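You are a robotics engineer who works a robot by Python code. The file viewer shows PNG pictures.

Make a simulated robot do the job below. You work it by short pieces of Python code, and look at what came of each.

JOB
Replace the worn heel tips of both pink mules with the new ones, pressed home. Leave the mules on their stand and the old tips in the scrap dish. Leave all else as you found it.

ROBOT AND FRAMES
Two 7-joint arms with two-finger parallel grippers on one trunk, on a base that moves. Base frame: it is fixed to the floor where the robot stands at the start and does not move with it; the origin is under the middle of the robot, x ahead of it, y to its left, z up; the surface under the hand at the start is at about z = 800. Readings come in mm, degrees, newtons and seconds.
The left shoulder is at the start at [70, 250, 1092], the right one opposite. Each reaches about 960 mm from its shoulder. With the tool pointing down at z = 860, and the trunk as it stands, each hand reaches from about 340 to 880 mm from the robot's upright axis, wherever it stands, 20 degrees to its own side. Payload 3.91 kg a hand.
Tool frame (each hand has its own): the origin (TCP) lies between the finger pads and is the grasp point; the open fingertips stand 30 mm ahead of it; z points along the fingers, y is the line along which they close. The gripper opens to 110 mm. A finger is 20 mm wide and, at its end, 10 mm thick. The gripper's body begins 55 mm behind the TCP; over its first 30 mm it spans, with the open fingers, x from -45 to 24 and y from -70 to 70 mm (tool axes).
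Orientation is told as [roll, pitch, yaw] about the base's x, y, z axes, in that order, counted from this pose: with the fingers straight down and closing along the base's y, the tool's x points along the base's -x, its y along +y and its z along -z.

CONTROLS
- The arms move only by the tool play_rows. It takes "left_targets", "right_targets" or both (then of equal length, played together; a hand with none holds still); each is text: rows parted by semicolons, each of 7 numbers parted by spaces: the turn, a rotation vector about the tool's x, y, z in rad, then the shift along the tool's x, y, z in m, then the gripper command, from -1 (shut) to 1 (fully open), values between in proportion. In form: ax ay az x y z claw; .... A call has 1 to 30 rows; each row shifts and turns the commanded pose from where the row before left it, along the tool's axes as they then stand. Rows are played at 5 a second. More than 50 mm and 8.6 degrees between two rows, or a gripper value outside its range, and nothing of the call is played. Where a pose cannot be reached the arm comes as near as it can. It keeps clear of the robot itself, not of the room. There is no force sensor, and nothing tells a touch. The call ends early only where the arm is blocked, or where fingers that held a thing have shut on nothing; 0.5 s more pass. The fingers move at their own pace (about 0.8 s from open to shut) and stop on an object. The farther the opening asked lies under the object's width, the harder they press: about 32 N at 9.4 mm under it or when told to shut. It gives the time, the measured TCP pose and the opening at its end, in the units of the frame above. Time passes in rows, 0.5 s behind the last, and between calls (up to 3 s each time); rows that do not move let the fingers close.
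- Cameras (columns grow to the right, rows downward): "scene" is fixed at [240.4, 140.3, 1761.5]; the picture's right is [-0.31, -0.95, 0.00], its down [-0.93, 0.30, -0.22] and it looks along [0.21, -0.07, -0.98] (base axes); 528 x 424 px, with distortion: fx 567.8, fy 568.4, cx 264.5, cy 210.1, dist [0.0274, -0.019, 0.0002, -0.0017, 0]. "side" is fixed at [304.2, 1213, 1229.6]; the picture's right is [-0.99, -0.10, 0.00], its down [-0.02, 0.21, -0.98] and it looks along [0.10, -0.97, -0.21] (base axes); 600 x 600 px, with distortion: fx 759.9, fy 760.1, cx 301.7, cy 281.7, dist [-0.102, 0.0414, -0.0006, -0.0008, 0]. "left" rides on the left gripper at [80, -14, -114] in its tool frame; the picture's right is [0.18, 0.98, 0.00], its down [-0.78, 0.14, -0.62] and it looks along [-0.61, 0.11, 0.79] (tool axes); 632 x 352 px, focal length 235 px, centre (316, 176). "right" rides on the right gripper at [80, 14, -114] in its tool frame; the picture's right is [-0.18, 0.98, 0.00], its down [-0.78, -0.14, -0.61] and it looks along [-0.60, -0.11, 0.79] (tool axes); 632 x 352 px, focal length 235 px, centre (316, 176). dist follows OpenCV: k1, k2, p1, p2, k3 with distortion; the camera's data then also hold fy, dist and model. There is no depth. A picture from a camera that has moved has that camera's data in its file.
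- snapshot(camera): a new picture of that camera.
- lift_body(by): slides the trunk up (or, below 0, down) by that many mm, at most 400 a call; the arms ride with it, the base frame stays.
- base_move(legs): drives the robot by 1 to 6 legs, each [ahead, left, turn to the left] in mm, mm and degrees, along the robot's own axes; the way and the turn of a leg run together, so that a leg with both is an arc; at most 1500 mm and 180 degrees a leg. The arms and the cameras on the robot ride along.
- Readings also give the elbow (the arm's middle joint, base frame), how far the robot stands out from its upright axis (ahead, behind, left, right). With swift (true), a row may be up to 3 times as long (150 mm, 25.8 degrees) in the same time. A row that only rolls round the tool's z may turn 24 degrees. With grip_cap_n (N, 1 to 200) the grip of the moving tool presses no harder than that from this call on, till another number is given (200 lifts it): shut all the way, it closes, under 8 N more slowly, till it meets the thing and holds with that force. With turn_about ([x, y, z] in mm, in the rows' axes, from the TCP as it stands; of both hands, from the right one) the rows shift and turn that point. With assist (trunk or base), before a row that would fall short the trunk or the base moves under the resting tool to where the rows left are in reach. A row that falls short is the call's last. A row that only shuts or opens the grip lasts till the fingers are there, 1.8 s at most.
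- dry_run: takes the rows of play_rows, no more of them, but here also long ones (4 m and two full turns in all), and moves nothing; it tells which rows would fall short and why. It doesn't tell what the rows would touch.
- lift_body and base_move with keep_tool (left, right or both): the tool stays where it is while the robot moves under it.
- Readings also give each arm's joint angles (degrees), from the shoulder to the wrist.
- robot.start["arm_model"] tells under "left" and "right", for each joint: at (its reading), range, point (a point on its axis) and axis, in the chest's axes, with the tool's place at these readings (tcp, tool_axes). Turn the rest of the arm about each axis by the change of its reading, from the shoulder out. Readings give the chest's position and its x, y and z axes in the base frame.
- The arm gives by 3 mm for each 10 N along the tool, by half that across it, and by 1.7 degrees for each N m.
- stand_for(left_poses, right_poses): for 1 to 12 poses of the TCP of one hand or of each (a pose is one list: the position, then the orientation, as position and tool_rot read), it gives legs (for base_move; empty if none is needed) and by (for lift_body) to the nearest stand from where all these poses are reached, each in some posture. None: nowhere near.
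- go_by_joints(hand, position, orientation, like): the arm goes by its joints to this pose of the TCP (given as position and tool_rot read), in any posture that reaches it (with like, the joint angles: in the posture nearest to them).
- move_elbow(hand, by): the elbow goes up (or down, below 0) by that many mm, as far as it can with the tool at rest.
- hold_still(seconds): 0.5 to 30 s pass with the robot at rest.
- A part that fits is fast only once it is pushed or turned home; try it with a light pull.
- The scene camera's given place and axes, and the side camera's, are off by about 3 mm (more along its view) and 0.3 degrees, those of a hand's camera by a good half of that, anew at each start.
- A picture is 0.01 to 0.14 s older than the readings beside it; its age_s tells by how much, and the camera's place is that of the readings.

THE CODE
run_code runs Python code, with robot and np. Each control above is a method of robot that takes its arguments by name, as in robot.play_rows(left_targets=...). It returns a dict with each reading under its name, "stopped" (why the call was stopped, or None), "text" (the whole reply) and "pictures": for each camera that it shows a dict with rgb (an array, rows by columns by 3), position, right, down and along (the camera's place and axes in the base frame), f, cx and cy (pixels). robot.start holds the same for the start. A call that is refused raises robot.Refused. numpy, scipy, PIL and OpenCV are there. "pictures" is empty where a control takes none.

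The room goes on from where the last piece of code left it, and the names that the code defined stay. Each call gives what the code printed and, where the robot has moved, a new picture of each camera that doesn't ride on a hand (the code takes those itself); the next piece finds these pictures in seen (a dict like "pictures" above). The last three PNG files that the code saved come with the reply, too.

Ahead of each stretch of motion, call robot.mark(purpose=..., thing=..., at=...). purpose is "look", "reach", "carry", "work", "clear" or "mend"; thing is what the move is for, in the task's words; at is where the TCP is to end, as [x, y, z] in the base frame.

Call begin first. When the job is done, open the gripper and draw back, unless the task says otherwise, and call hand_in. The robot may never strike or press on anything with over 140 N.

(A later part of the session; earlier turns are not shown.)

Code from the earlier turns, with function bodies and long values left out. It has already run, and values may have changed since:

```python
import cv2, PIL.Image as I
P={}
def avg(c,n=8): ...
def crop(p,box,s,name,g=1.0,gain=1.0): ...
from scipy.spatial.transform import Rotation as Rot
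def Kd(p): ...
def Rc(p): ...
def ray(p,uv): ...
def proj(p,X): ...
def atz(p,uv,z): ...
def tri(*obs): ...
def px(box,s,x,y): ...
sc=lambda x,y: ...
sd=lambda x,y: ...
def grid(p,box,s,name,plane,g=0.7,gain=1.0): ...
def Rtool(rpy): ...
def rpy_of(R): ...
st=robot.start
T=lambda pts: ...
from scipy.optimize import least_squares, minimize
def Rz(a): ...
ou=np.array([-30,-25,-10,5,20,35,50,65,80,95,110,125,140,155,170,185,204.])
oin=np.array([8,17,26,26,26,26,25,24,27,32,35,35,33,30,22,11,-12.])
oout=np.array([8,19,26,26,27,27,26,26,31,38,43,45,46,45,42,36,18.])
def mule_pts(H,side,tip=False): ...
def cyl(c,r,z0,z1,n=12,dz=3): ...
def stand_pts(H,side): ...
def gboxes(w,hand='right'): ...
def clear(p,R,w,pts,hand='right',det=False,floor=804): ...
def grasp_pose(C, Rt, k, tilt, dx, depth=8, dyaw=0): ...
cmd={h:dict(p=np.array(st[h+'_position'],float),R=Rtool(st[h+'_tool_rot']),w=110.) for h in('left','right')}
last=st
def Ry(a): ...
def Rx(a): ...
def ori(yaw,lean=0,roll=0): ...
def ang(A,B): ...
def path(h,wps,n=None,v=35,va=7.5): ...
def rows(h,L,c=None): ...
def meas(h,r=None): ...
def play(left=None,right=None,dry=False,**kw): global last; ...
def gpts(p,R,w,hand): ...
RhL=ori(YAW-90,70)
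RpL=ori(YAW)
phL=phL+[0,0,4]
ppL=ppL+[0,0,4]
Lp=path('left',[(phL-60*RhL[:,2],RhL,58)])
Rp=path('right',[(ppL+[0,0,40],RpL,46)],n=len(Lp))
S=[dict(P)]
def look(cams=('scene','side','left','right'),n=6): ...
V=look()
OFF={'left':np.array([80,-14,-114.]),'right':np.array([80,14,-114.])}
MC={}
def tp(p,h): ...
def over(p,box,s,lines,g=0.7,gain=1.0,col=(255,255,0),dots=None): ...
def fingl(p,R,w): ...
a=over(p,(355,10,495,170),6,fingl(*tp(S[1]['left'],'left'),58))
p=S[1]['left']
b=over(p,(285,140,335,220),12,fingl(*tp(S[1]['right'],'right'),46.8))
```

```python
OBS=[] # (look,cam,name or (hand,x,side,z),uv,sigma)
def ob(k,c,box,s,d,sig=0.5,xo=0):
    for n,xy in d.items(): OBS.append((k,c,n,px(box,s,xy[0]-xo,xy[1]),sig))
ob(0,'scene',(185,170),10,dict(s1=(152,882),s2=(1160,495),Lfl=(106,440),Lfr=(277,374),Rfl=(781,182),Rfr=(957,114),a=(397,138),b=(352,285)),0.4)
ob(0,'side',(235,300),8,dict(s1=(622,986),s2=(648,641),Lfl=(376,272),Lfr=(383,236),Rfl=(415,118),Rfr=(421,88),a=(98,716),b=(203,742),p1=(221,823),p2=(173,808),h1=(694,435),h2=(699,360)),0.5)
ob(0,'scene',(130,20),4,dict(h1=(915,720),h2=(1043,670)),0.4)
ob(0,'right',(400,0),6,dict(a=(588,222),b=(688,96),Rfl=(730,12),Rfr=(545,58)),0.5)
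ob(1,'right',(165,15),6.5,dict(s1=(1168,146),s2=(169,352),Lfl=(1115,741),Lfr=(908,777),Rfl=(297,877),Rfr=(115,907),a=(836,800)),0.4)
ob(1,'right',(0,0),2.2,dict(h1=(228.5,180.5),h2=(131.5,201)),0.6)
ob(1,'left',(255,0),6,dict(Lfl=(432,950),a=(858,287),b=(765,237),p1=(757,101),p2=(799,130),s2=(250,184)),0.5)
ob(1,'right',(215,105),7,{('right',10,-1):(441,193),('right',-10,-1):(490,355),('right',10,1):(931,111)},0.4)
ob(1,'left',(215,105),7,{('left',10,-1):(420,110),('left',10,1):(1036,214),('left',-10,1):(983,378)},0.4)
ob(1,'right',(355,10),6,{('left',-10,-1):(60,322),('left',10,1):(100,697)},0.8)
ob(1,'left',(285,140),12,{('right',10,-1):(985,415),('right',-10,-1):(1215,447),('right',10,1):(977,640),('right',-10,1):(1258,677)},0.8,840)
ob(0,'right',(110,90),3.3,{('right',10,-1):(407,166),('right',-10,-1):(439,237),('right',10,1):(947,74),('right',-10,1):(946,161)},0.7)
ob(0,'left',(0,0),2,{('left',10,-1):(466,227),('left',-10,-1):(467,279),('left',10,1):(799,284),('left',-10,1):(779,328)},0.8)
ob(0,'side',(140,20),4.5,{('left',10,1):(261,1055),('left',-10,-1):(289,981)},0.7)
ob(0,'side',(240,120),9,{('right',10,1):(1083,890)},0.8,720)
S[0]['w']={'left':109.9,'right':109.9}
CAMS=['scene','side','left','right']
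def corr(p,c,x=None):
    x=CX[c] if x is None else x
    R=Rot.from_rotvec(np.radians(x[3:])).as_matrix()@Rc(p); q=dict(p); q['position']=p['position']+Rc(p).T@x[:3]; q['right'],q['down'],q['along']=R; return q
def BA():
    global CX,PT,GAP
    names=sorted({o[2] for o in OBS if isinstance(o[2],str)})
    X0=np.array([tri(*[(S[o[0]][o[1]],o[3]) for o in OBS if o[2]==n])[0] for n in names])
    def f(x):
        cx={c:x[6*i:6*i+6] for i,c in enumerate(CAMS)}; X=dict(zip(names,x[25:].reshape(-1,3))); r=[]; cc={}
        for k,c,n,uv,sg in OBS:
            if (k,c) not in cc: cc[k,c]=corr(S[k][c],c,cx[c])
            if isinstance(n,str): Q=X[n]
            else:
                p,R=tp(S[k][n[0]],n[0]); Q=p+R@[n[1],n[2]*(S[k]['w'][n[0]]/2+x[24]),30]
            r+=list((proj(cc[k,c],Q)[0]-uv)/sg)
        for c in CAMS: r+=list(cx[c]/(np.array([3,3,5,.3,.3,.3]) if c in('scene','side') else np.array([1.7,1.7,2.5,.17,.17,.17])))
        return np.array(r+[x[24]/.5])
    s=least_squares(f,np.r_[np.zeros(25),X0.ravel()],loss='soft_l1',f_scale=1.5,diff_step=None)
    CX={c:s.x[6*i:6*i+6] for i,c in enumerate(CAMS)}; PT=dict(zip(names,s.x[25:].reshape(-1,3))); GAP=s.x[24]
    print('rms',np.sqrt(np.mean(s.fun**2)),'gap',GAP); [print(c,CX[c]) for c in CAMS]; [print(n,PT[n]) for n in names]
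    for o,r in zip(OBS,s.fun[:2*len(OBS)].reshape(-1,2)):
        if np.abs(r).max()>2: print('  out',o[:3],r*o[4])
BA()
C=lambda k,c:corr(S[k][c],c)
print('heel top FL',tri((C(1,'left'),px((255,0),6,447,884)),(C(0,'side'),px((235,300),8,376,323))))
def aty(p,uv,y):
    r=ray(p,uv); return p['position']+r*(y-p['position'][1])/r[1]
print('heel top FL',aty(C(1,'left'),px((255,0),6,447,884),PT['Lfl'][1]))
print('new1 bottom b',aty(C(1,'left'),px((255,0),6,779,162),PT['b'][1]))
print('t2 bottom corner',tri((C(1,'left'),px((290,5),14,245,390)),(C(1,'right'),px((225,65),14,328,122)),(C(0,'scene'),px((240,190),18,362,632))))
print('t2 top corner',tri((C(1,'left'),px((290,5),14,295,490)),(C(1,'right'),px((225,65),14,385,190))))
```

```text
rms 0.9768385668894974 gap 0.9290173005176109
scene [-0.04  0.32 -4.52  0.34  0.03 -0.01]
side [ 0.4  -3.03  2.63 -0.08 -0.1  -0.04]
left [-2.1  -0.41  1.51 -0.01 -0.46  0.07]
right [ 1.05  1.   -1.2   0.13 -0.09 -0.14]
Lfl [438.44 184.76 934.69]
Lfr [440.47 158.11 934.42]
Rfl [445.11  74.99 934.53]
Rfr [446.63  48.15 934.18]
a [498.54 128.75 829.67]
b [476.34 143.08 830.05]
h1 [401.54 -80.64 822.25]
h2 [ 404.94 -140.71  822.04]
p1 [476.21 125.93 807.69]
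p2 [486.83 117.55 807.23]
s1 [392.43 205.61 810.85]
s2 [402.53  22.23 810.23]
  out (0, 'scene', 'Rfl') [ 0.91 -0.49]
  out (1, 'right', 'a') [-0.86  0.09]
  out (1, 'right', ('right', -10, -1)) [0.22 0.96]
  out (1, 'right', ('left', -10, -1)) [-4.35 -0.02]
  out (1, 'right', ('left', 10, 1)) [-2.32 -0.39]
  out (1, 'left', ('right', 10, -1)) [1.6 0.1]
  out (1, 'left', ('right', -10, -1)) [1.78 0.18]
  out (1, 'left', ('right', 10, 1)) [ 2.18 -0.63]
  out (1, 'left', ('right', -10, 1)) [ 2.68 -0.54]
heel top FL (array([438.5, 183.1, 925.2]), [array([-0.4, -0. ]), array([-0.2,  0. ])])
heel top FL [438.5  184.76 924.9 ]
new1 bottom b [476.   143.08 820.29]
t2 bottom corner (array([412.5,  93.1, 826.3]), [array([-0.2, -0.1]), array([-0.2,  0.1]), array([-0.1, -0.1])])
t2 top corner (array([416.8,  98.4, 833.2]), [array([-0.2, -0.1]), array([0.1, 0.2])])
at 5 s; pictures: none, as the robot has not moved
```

```python
DL={}
def BA(show=True):
    global CX,PT,GAP,DL
    names=sorted({o[2] for o in OBS if isinstance(o[2],str)})
    keys=sorted({(o[0],o[1]) for o in OBS if o[1] in('left','right')}|{(o[0],o[2][0]) for o in OBS if not isinstance(o[2],str)})
    X0=np.array([tri(*[(S[o[0]][o[1]],o[3]) for o in OBS if o[2]==n])[0] for n in names]); nk=6*len(keys)
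    def pj(q,X):
        Xc=np.array([q['right'],q['down'],q['along']])@(X-q['position']); x,y=Xc[:2]/Xc[2]
        if 'dist' in q:
            k1,k2,p1,p2,_=q['dist']; r2=x*x+y*y; g=1+k1*r2+k2*r2*r2; x,y=x*g+2*p1*x*y+p2*(r2+2*x*x),y*g+p1*(r2+2*y*y)+2*p2*x*y
        return np.array([q['f']*x+q['cx'],q.get('fy',q['f'])*y+q['cy']])
    TP={k:tp(S[k[0]][k[1]],k[1]) for k in keys}
    def f(x):
        cx={c:x[6*i:6*i+6] for i,c in enumerate(CAMS)}; dl=dict(zip(keys,x[25:25+nk].reshape(-1,6))); X=dict(zip(names,x[25+nk:].reshape(-1,3))); r=[]; cc={}
        for k,c,n,uv,sg in OBS:
            if (k,c) not in cc: cc[k,c]=shift(corr(S[k][c],c,cx[c]),dl.get((k,c)),TP.get((k,c)))
            if isinstance(n,str): Q=X[n]
            else:
                p,R=TP[k,n[0]]; d=dl[k,n[0]]; v=R@[n[1],n[2]*(S[k]['w'][n[0]]/2+x[24]),30]; Q=p+d[:3]+v+np.cross(np.radians(d[3:]),v)
            r+=list((pj(cc[k,c],Q)-uv)/sg)
        for c in CAMS: r+=list(cx[c]/(np.array([3,3,5,.3,.3,.3]) if c in('scene','side') else np.array([1.7,1.7,2.5,.17,.17,.17])))
        for k in keys: r+=list(dl[k]/np.array([1,1,1,.12,.12,.12]))
        return np.array(r+[x[24]/.5])
    s=least_squares(f,np.r_[np.zeros(25+nk),X0.ravel()],loss='soft_l1',f_scale=1.5)
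    CX={c:s.x[6*i:6*i+6] for i,c in enumerate(CAMS)}; PT=dict(zip(names,s.x[25+nk:].reshape(-1,3))); GAP=s.x[24]; DL.update(zip(keys,s.x[25:25+nk].reshape(-1,6)))
    print('rms',np.sqrt(np.mean(s.fun**2)),'gap',GAP); [print(c,CX[c]) for c in CAMS]; [print(k,DL[k]) for k in keys]; [print(n,PT[n]) for n in names]
    for o,r in zip(OBS,s.fun[:2*len(OBS)].reshape(-1,2)):
        if np.abs(r).max()>2: print('  out',o[:3],r*o[4])
def shift(q,d,T):
    if d is None: return q
    Q=Rot.from_rotvec(np.radians(d[3:])).as_matrix(); q=dict(q); q['position']=T[0]+d[:3]+Q@(q['position']-T[0])
    for n in('right','down','along'): q[n]=Q@q[n]
    return q
def C(k,c):
    k%=len(S); return shift(corr(S[k][c],c),DL.get((k,c)),tp(S[k][c],c) if c in OFF else None)
def TPk(k,h):
    k%=len(S); p,R=tp(S[k][h],h); d=DL.get((k,h),np.zeros(6)); return p+d[:3],Rot.from_rotvec(np.radians(d[3:])).as_matrix()@R
BA()
for h in OFF: print(h,TPk(1,h)[0],cmd[h]['p'],meas(h)[0])
print('heel top FL',aty(C(1,'left'),px((255,0),6,447,884),PT['Lfl'][1]),'back',aty(C(1,'left'),px((255,0),6,254,845),PT['Lfl'][1]-10))
```

```text
rms 0.6325414694177829 gap 0.6535397468858004
scene [ 0.49  0.49 -4.25  0.29  0.    0.05]
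side [ 0.55 -1.6   2.08 -0.15 -0.08 -0.05]
left [-1.37 -0.81  2.51  0.07 -0.13  0.06]
right [ 1.27  0.61  0.1   0.23 -0.09 -0.02]
(0, 'left') [ 0.28  0.15 -0.47 -0.   -0.   -0.02]
(0, 'right') [-0.09  0.03  0.32  0.03 -0.04 -0.  ]
(1, 'left') [ 0.7   1.21 -0.74 -0.02  0.04  0.06]
(1, 'right') [-0.75 -1.28  0.55  0.   -0.02 -0.01]
Lfl [438.77 183.64 934.19]
Lfr [440.66 156.91 933.83]
Rfl [445.31  73.98 934.39]
Rfr [446.89  47.18 934.14]
a [499.02 127.9  829.3 ]
b [476.89 142.26 829.61]
h1 [402.09 -81.89 822.1 ]
h2 [ 405.57 -141.95  821.96]
p1 [476.43 126.46 807.72]
p2 [487.09 117.76 807.19]
s1 [392.71 204.22 810.05]
s2 [402.94  20.87 809.82]
  out (0, 'scene', 'Rfl') [ 0.91 -0.42]
  out (1, 'right', ('right', -10, -1)) [0.09 0.82]
left [422.33 240.52 926.74] [425.28 241.17 924.68] [422.2 241.  925.9]
right [429.06 167.42 994.92] [430.5 168.  996. ] [429.3 166.9 994.2]
heel top FL [439.32 183.64 924.65] back [413.23 173.64 924.97]
at 5 s; pictures: none, as the robot has not moved
```

```python
for h in OFF: cmd[h]['p']=(TPk(1,h)[0]*2+meas(h)[0])/3
YAW=3.4
HL=np.array([426.7,169.5,0]); HR=np.array([433.1,59.8,0]); ZH=924.8
ppL=HL+[1,0,ZH+31.3]
robot.mark(purpose='reach',thing='worn heel tip of the left mule',at=ppL.tolist())
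Rp=path('right',[(ppL,ori(YAW),38)],n=3); Rp+=[(ppL,ori(YAW),0)]
r=play(right=Rp)
V=look(('left','right'))
a=crop(V['left'],(265,30,385,210),5,None,0.6)
b=crop(V['right'],(240,50,400,230),5,None,0.7)
I.fromarray(np.hstack([a,b])).save('a.png')
```

```text
t 6.0 rows 4 stopped: None
  left [422.2 241.1 925.9] [0.1, -70.0, -86.9] w 58.0 err [-0.1  0.4 -0.6] [ 0.  -0.  -0.1] elbow [143.3, 640.5, 1119.0] q [-58.9, 99.2, 38.9, 125.2, 163.3, -40.4, -96.7]
  right [428.6 168.7 956. ] [0.0, 0.2, 3.8] w 26.7 err [ 0.9 -0.8 -0.1] [-0.   0.2  0.4] elbow [463.1, -199.8, 1154.8] q [99.2, -4.1, -90.4, 94.9, -81.0, 88.0, -84.9]
look 2
at 6 s; pictures: scene, side, a.png
```

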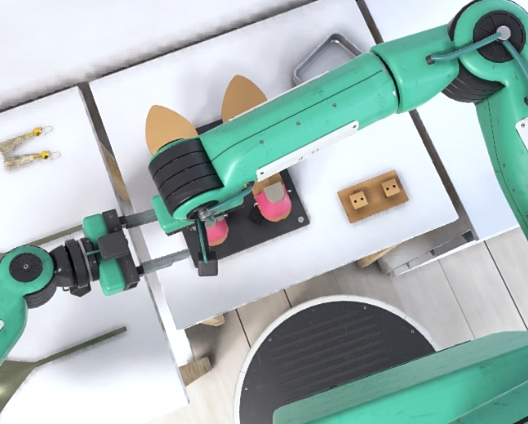

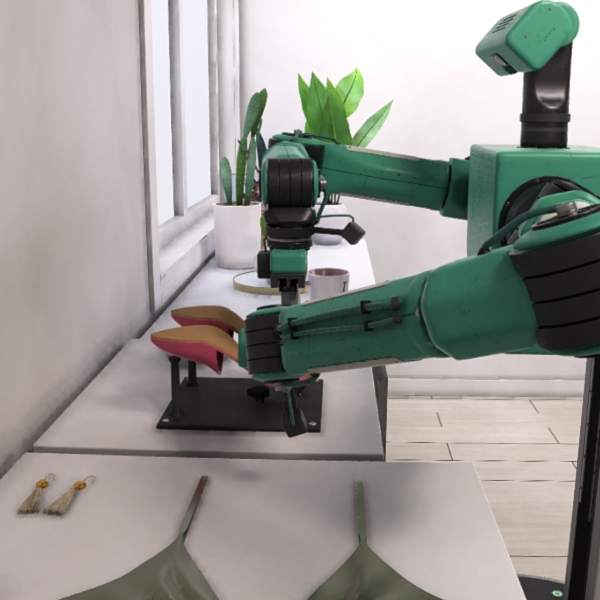

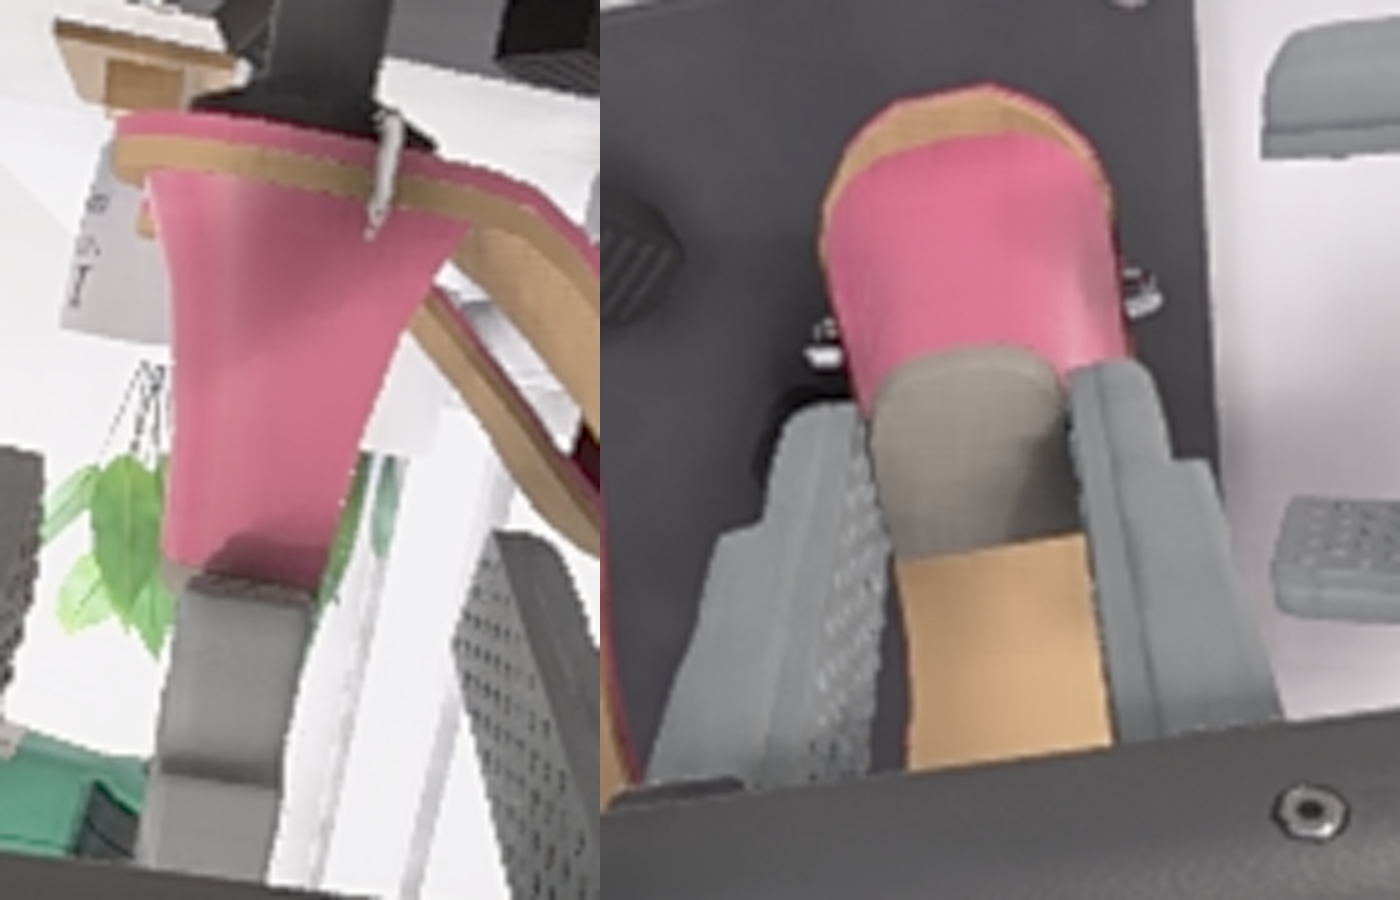

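```python
robot.mark(purpose='work',thing='worn heel tip of the left mule',at=(ppL+[0,0,10]).tolist())
r=play(right=[(ppL+[0,0,d],ori(YAW),0) for d in(3,6.5,10)])
V=look(('left','right'))
a=crop(V['left'],(265,30,385,210),5,None,0.6)
b=crop(V['right'],(240,50,400,230),5,None,0.7)
I.fromarray(np.hstack([a,b])).save('a.png')
```

```text
t 7.1 rows 3 stopped: None
  left [422.3 241.3 925.8] [0.1, -70.0, -86.9] w 58.0 err [ 0.   0.6 -0.7] [ 0.  -0.  -0.1] elbow [143.3, 640.5, 1119.0] q [-58.9, 99.2, 38.9, 125.2, 163.3, -40.4, -96.7]
  right [428.6 169.3 966.5] [0.0, 0.2, 3.8] w 26.7 err [ 0.9 -0.2  0.4] [-0.   0.2  0.4] elbow [461.3, -200.1, 1162.3] q [100.0, -4.1, -89.5, 94.7, -80.3, 88.8, -84.9]
look 3
at 7 s; pictures: scene, side, a.png
```

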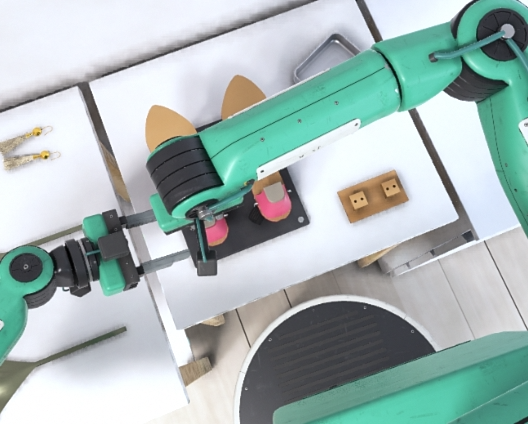

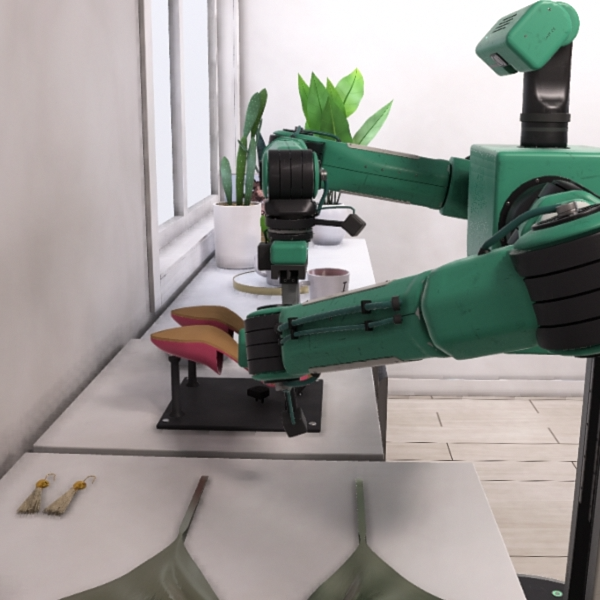

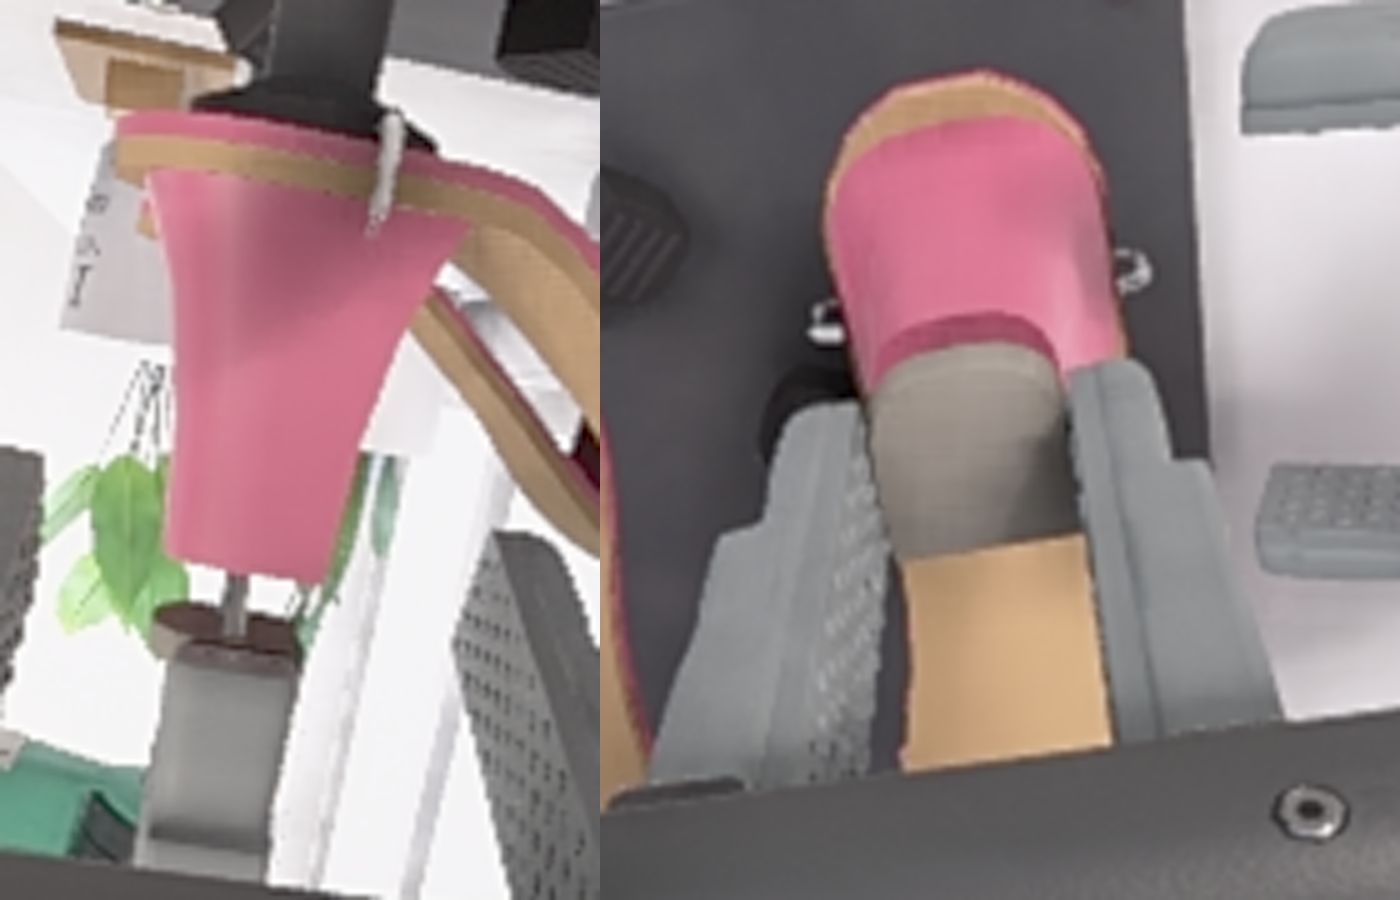

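```python
a=crop(S[0]['scene'],(280,20,390,120),7,None,0.9); b=crop(S[0]['right'],(285,95,385,195),7,None,0.9)
I.fromarray(np.hstack([a,b])).save('a.png')
print(tri((C(0,'scene'),px((130,20),4,655,225)),(C(0,'right'),px((0,0),2,744,293))))
print(tri((C(0,'scene'),px((130,20),4,805,358)),(C(0,'right'),px((0,0),2,688,222)),(C(1,'right'),px((0,0),2.2,375,407))))
print(tri((C(0,'scene'),px((130,20),4,822,52)),(C(0,'right'),px((0,0),2,652,356))))
print(aty(C(1,'left'),px((255,0),6,900,385),-60),aty(C(1,'left'),px((255,0),6,900,475),-60))
```

```text
(array([653.6, -50.5, 818.3]), [array([-0. ,  0.1]), array([-0. ,  0.1])])
(array([575.4, -96. , 808.6]), [array([0.2, 0.5]), array([-0.5, -0.8]), array([0.9, 1.3])])
(array([ 706.2, -148.1,  827.5]), [array([ 0.1, -0.2]), array([ 0.1, -0.2])])
[595.73 -60.   804.41] [602.92 -60.   827.78]
at 7 s; pictures: a.png
```

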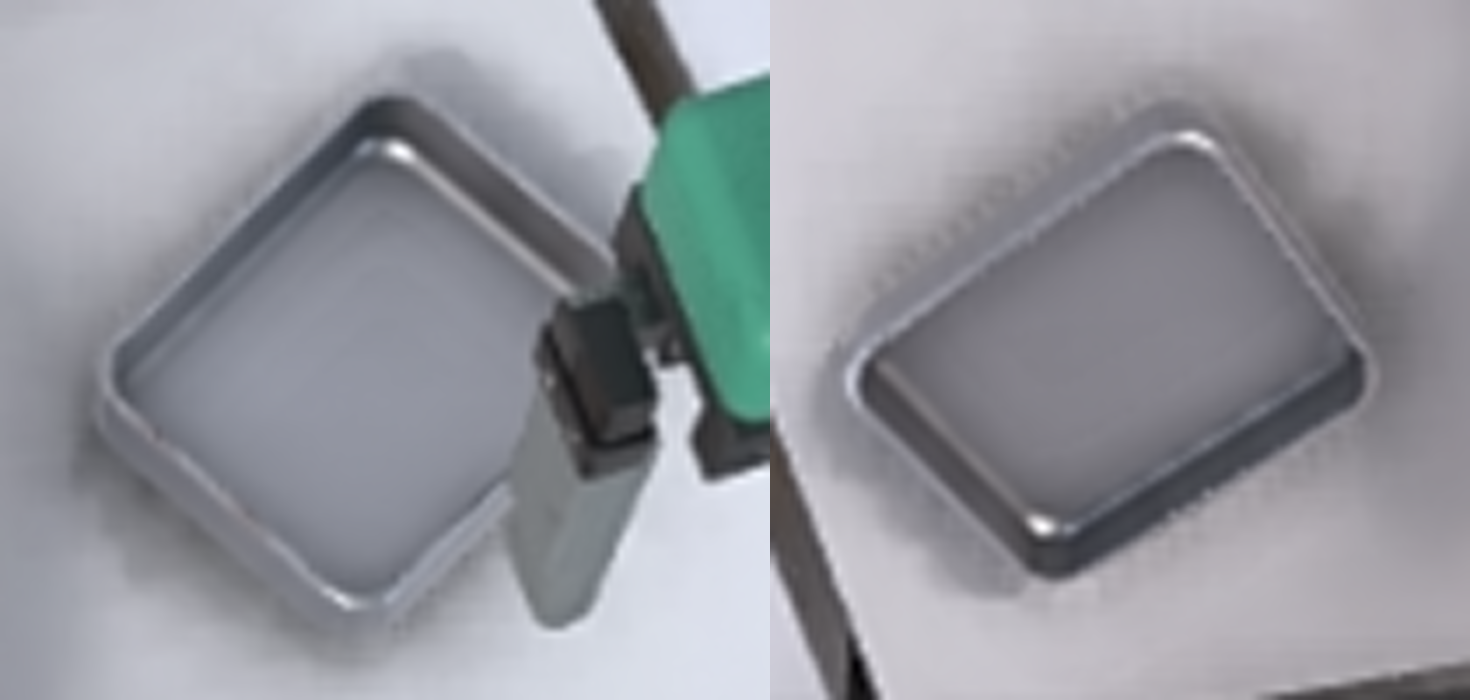

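```python
cl=C(1,'left'); B=lambda x,y:px((255,0),6,x,y)
loc=lambda X,H=HL:(Rz(-YAW)@(X-H)).round(1)
for n,(x,y,yy) in dict(postL=(400,150,169.5),postR=(538,150,169.5),padL=(292,300,169.5),padR=(582,352,169.5),padlow=(385,268,169.5),seatback_under=(203,320,168),seatback_top=(198,392,168),seatside_under=(450,335,195),seatside_top=(440,402,195),cliplow=(533,310,200),cliptop=(505,467,195),knee=(700,400,197),heelfront=(625,445,194)).items(): print(n,loc(aty(cl,B(x,y),yy)))
us=np.array([-30,25,35,50,70,90,110,125,170,203.]); zs=np.array([861,861,863,874,891,907,920,925,925,921.])+3.5
def mule_pts(H,side,tip=False,st=3.):
    pts=[]
    for u in np.arange(-30,205,st):
        a,b=-np.interp(u,ou,oin),np.interp(u,ou,oout); z=np.interp(u,us,zs)
        for v in np.linspace(a,b,12): pts+= [[u,side*v,z],[u,side*v,z-8]]
        if u>103:
            zb=np.interp(u,[105,130,170,204],[862,878,890,912])+4
            for t in np.linspace(0,np.pi,14): pts.append([u,side*((a+b)/2+(b-a)/2*np.cos(t)),z-8-(z-8-zb)*max(np.sin(t),0)**0.7])
    for z in np.arange(865,935.5 if tip else 925.5,2.5):
        zz=[865,874,884,904,925]
        f=np.interp(z,zz,[23,19,16,13.7,13]); bk=np.interp(z,zz,[26,21.5,18,15,13]); w=np.interp(z,zz,[24.5,21,18,14.7,13.5])
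        for v in np.linspace(-w,w,8): pts.append([f,v,z])
        for u in np.linspace(0,f,4): pts+=[[u,w,z],[u,-w,z]]
        for t in np.linspace(0,np.pi,14): pts.append([-bk*max(np.sin(t),0)**0.7,w*np.sign(np.cos(t))*abs(np.cos(t))**0.7,z])
    return np.array(pts)@Rz(YAW).T+H
def stand_pts(H,side):
    pts=cyl((0,0),8.2,807.5,852)+cyl((0,0),15,807.5,808)+cyl((0,0),12,810,811)+cyl((0,0),13,852,853)+cyl((0,0),18,854,856,20)+cyl((172,side*10),6,807,889)+cyl((172,side*10),10,886,894)+cyl((172,side*10),12,807.5,809)
    for s in (-1,1):
        pts+=cyl((9,s*30.5),1.5,852,869,4)+[[9,s*v,853] for v in range(0,31,3)]+[[9,s*v,870] for v in range(22,31,3)]
    return np.array(pts)@Rz(YAW).T+H
ML,MR=mule_pts(HL,1),mule_pts(HR,-1); MLt,MRt=mule_pts(HL,1,True),mule_pts(HR,-1,True)
ST=np.vstack([stand_pts(HL,1),stand_pts(HR,-1)])
ALL=np.vstack([MLt,MRt,ST])
I.fromarray(over(cl,(265,0,545,200),5,[],dots=np.vstack([MLt,stand_pts(HL,1)]))).save('a.png')
I.fromarray(over(C(1,'right'),(165,15,375,215),6,[],dots=ALL)).save('b.png')
I.fromarray(over(C(0,'scene'),(135,65,315,275),6,[],dots=ALL)).save('c.png')
```

```text
postL [ -7.7   0.5 836.7]
postR [  9.5  -0.6 833.2]
padL [-18.4   1.1 855.8]
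padR [ 20.1  -1.2 854.6]
padlow [ -7.3   0.4 849.9]
seatback_under [-29.3   0.2 859.9]
seatback_top [-28.8   0.2 868.4]
seatside_under [  0.2  25.5 860.3]
seatside_top [  0.4  25.5 867.4]
cliplow [  8.4  30.1 857. ]
cliptop [  9.2  25.  872.8]
knee [ 30.2  25.8 861.9]
heelfront [ 23.1  23.2 867.8]
at 7 s; pictures: a.png, b.png, c.png
```

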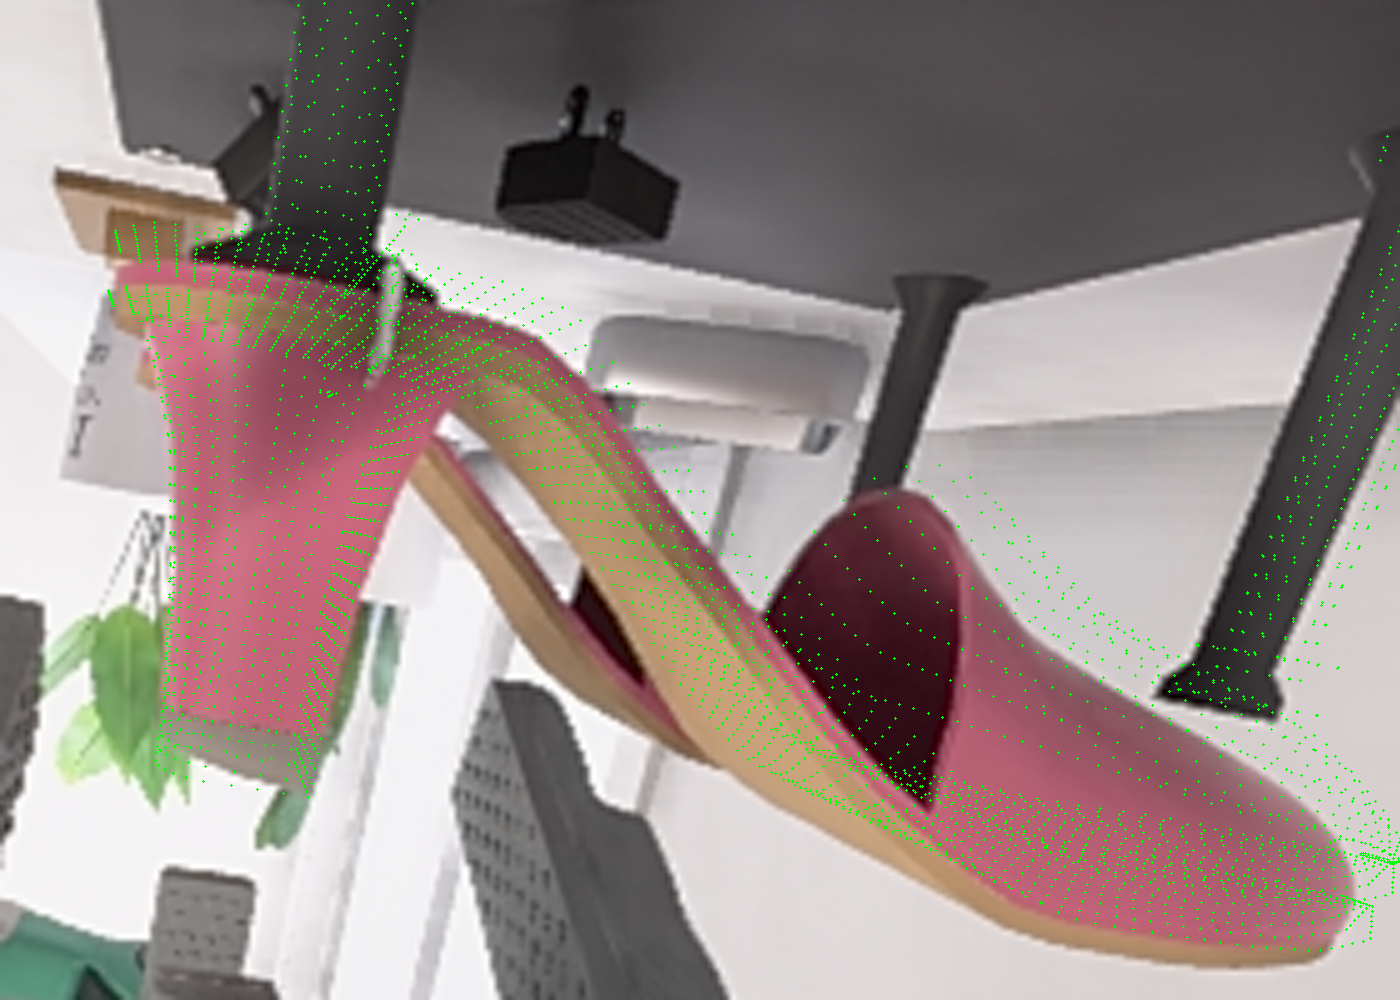

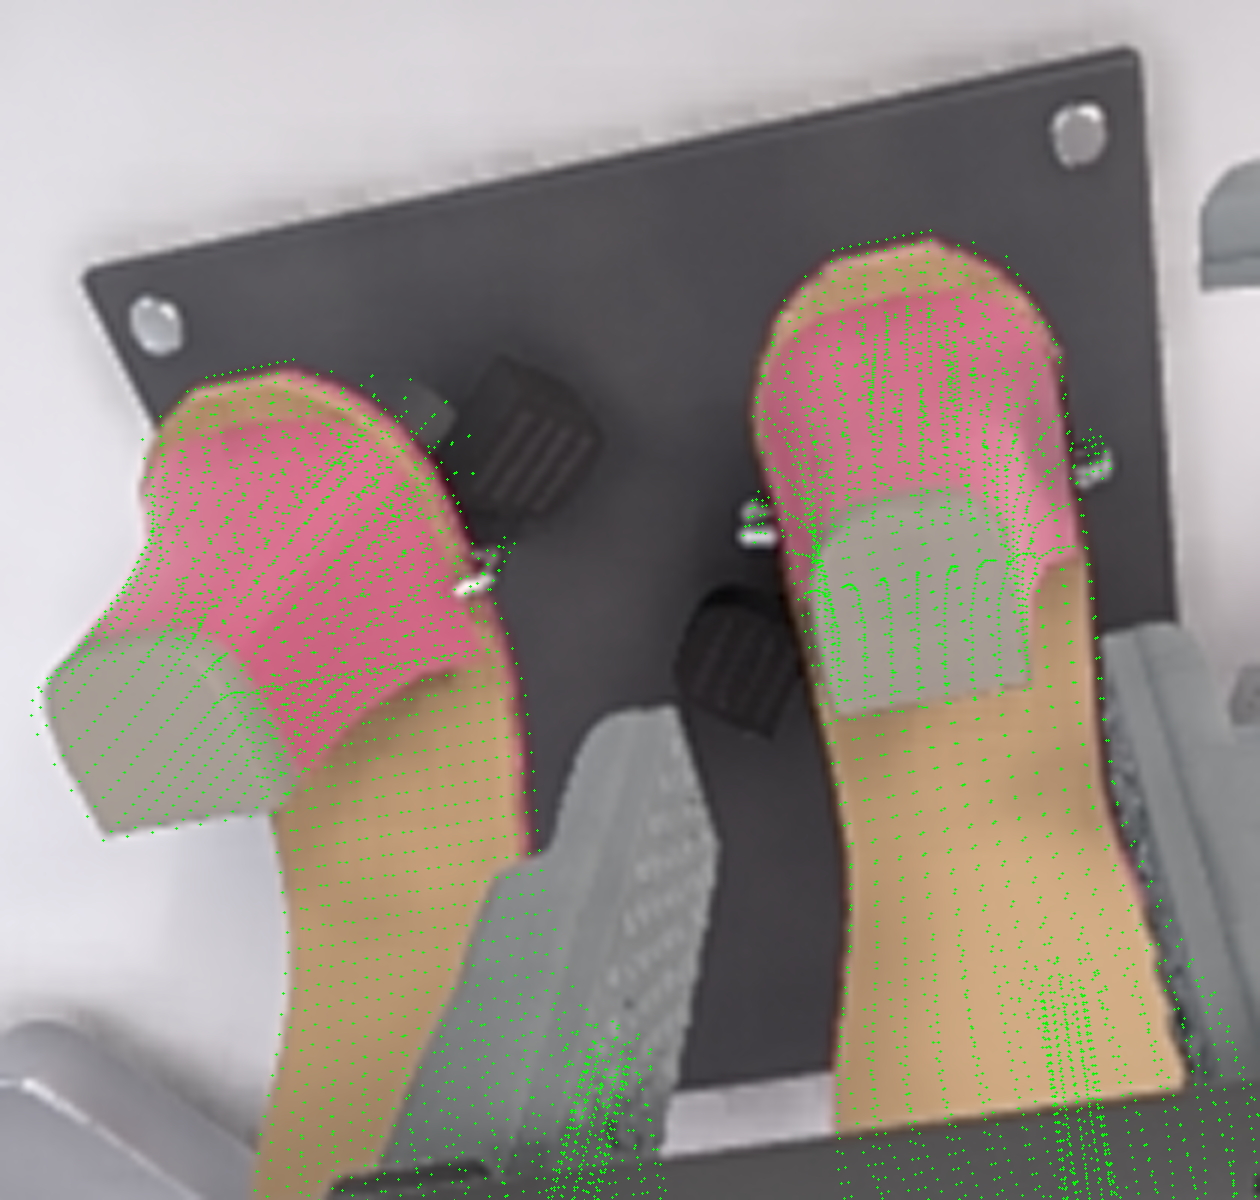

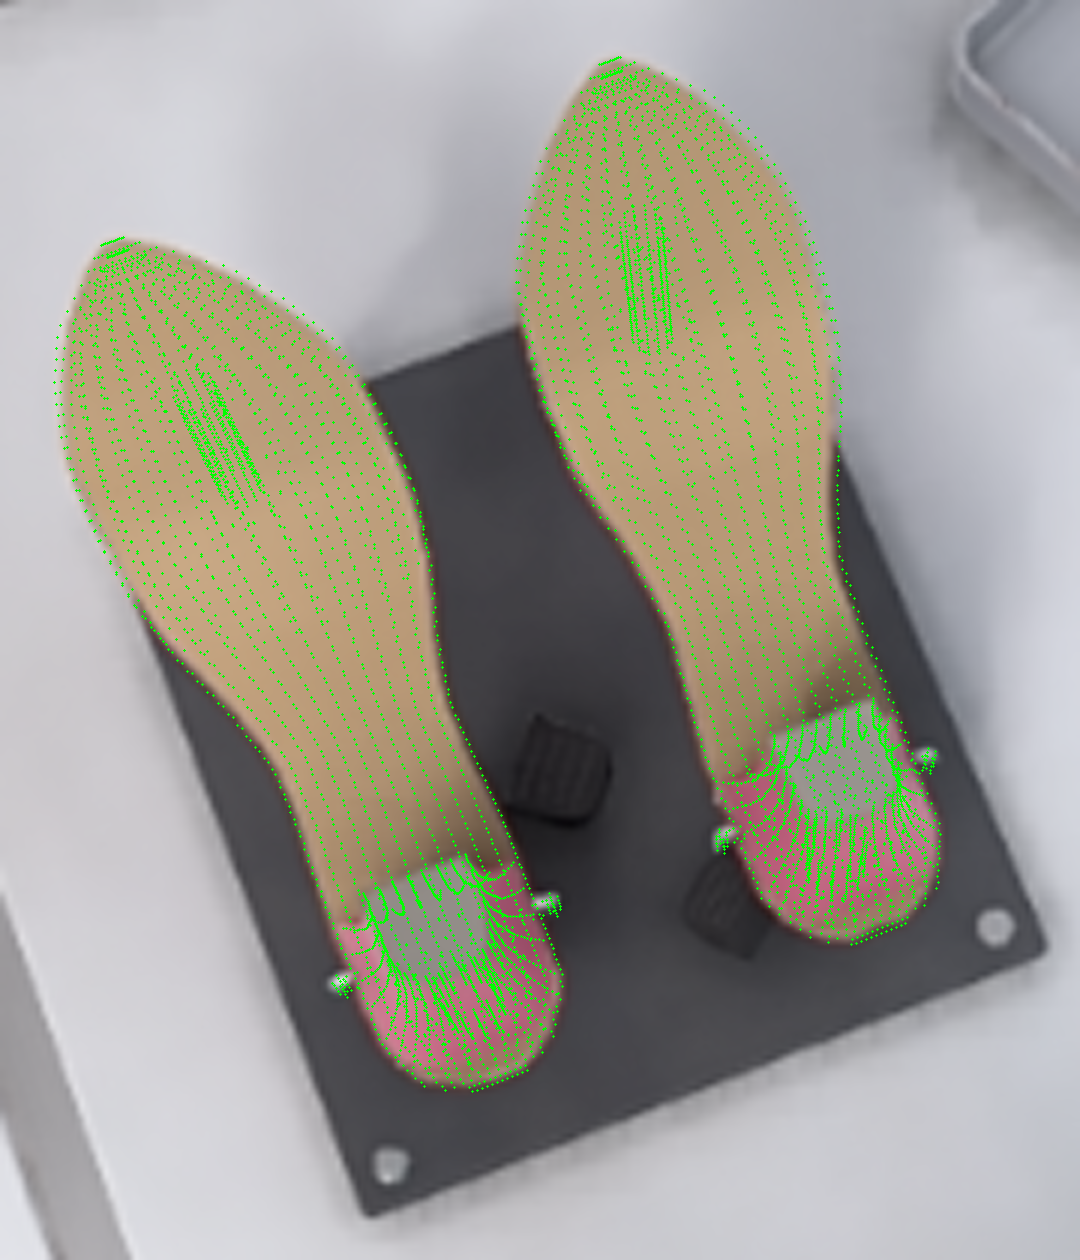

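```python
us=np.array([-30,22,30,37,50,70,90,110,125,170,203.]); zs=np.array([867.7,867.7,869,872,882,899,915,928,933,933,928.])
def mule_pts(H,side,tip=False,st=2.5):
    pts=[]
    for u in np.arange(-29.5,205,st):
        a,b=-np.interp(u,ou,oin),np.interp(u,ou,oout); z=np.interp(u,us,zs)
        for v in np.linspace(a,b,12): pts+= [[u,side*v,z],[u,side*v,z-8]]
        pts+=[[u,side*a,z-4],[u,side*b,z-4]]
        if u>103:
            zb=np.interp(u,[105,130,170,204],[862,878,890,912])+8
            for t in np.linspace(0,np.pi,14): pts.append([u,side*((a+b)/2+(b-a)/2*np.cos(t)),z-8-(z-8-zb)*max(np.sin(t),0)**0.7])
    for z in np.arange(867.5,935.5 if tip else 925.5,2.5):
        zz=[867.5,876,886,904,925]
        f=np.interp(z,zz,[23,20,17,14,13]); bk=np.interp(z,zz,[25,21,18,15,13]); w=np.interp(z,zz,[24.5,21,18,14.7,13.5])
        for v in np.linspace(-w,w,8): pts.append([f,v,z])
        for u in np.linspace(0,f,4): pts+=[[u,w,z],[u,-w,z]]
        for t in np.linspace(0,np.pi,14): pts.append([-bk*max(np.sin(t),0)**0.7,w*np.sign(np.cos(t))*abs(np.cos(t))**0.7,z])
    return np.array(pts)@Rz(YAW).T+H
def stand_pts(H,side):
    pts=cyl((0.8,0),8.6,807.5,852)+cyl((0.8,0),15,807.5,808)+cyl((0.8,0),12,810,811)+cyl((0.8,0),13,852,853)+cyl((0.8,0),19,855,857,20)+cyl((169,side*10),6,807,889)+cyl((169,side*10),10,890,897)+cyl((169,side*10),12,807.5,809)
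    for s in (-1,1):
        pts+=cyl((9,s*30.5),1.5,857,871,4)+[[9,s*v,857] for v in range(0,31,3)]+[[9,s*v,873] for v in range(22,31,3)]
    return np.array(pts)@Rz(YAW).T+H
ML,MR=mule_pts(HL,1),mule_pts(HR,-1); MLt,MRt=mule_pts(HL,1,True),mule_pts(HR,-1,True)
ST=np.vstack([stand_pts(HL,1),stand_pts(HR,-1)])
def gboxes(w,hand='right'):
    h=w/2; B=[]
    for s in (-1,1):
        for (x,t,z0,z1) in [(10,10.5,1,30),(10.5,16,-47,1),(13,19.5,-65,-46)]:
            B.append([-x,x,min(s*h,s*(h+t)),max(s*h,s*(h+t)),z0,z1])
    cy=14 if hand=='right' else -14
    B+=[[-25,24,-70,70,-100,-55],[-45,-24,-22,22,-90,-55],[-35,35,-35,35,-160,-100],[30,75,cy/2-14,cy/2+14,-127,-118],[70,106,cy-17,cy+17,-138,-103],[-48,48,-50,50,-240,-155]]
    B=np.array(B,float); return (B[:,0::2]+B[:,1::2])/2,(B[:,1::2]-B[:,0::2])/2
# tip model, origin at centre of underside (between the pins); x toward the breast
def outline(r=8.5,L=13,W=13.4):
    o=[[L,-W],[L,W]]
    for t in np.linspace(0,np.pi/2,7): o.append([-L+r-r*np.sin(t),W-r+r*np.cos(t)])
    for t in np.linspace(np.pi/2,np.pi,7): o.append([-L+r-r*np.sin(t),-W+r+r*np.cos(t)])
    return np.array(o+[[L,-W]])
PINL=12.;PINY=6.3;TH=10.
def tiplines(p,R):
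    o=outline(); L=[np.c_[o,np.zeros(len(o))],np.c_[o,np.full(len(o),TH)]]
    for s in(-1,1): L+=[np.array([[0,s*PINY,0],[0,s*PINY,-PINL]]),np.array([[13,s*13.4,0],[13,s*13.4,TH]])]
    return [l@R.T+p for l in L]
e=PT['b']-PT['a']; h1=np.degrees(np.arctan2(e[1],e[0]))-90; print(h1)
T1R=Rz(h1-1); T1p=(PT['a']+PT['b'])/2-T1R@[13,0,TH]; print(T1p)
b2=tri((C(1,'left'),px((290,5),14,245,390)),(C(1,'right'),px((225,65),14,328,122)),(C(0,'scene'),px((240,190),18,362,632)))[0]
T2R=Rz(223)@Ry(-42.7); T2p=b2-T2R@[13,-13.4,0]; print(b2,T2p,T2p+T2R@[0,0,-12],T2p+T2R@[-13,0,0])
def panel(views,p,lines,half=22,s=11,g=0.7,gain=2.5):
    o=[]
    for q in views:
        c=proj(q,p)[0].round().astype(int); H_,W_=q['rgb'].shape[:2]; c=np.clip(c,half,[W_-half,H_-half])
        o.append(over(q,(c[0]-half,c[1]-half,c[0]+half,c[1]+half),s,lines,g,gain))
    return np.hstack(o)
vs=[C(0,'scene'),C(1,'right'),C(1,'left')]
I.fromarray(np.vstack([panel(vs,T1p,tiplines(T1p,T1R)),panel(vs,T2p,tiplines(T2p,T2R))])).save('a.png')
```

```text
57.02230545413116
[480.69 124.3  819.46]
[412.9  91.8 825.7] [429.03  88.52 816.88] [423.07  82.97 808.06] [436.01  95.03 808.07]
at 7 s; pictures: a.png
```

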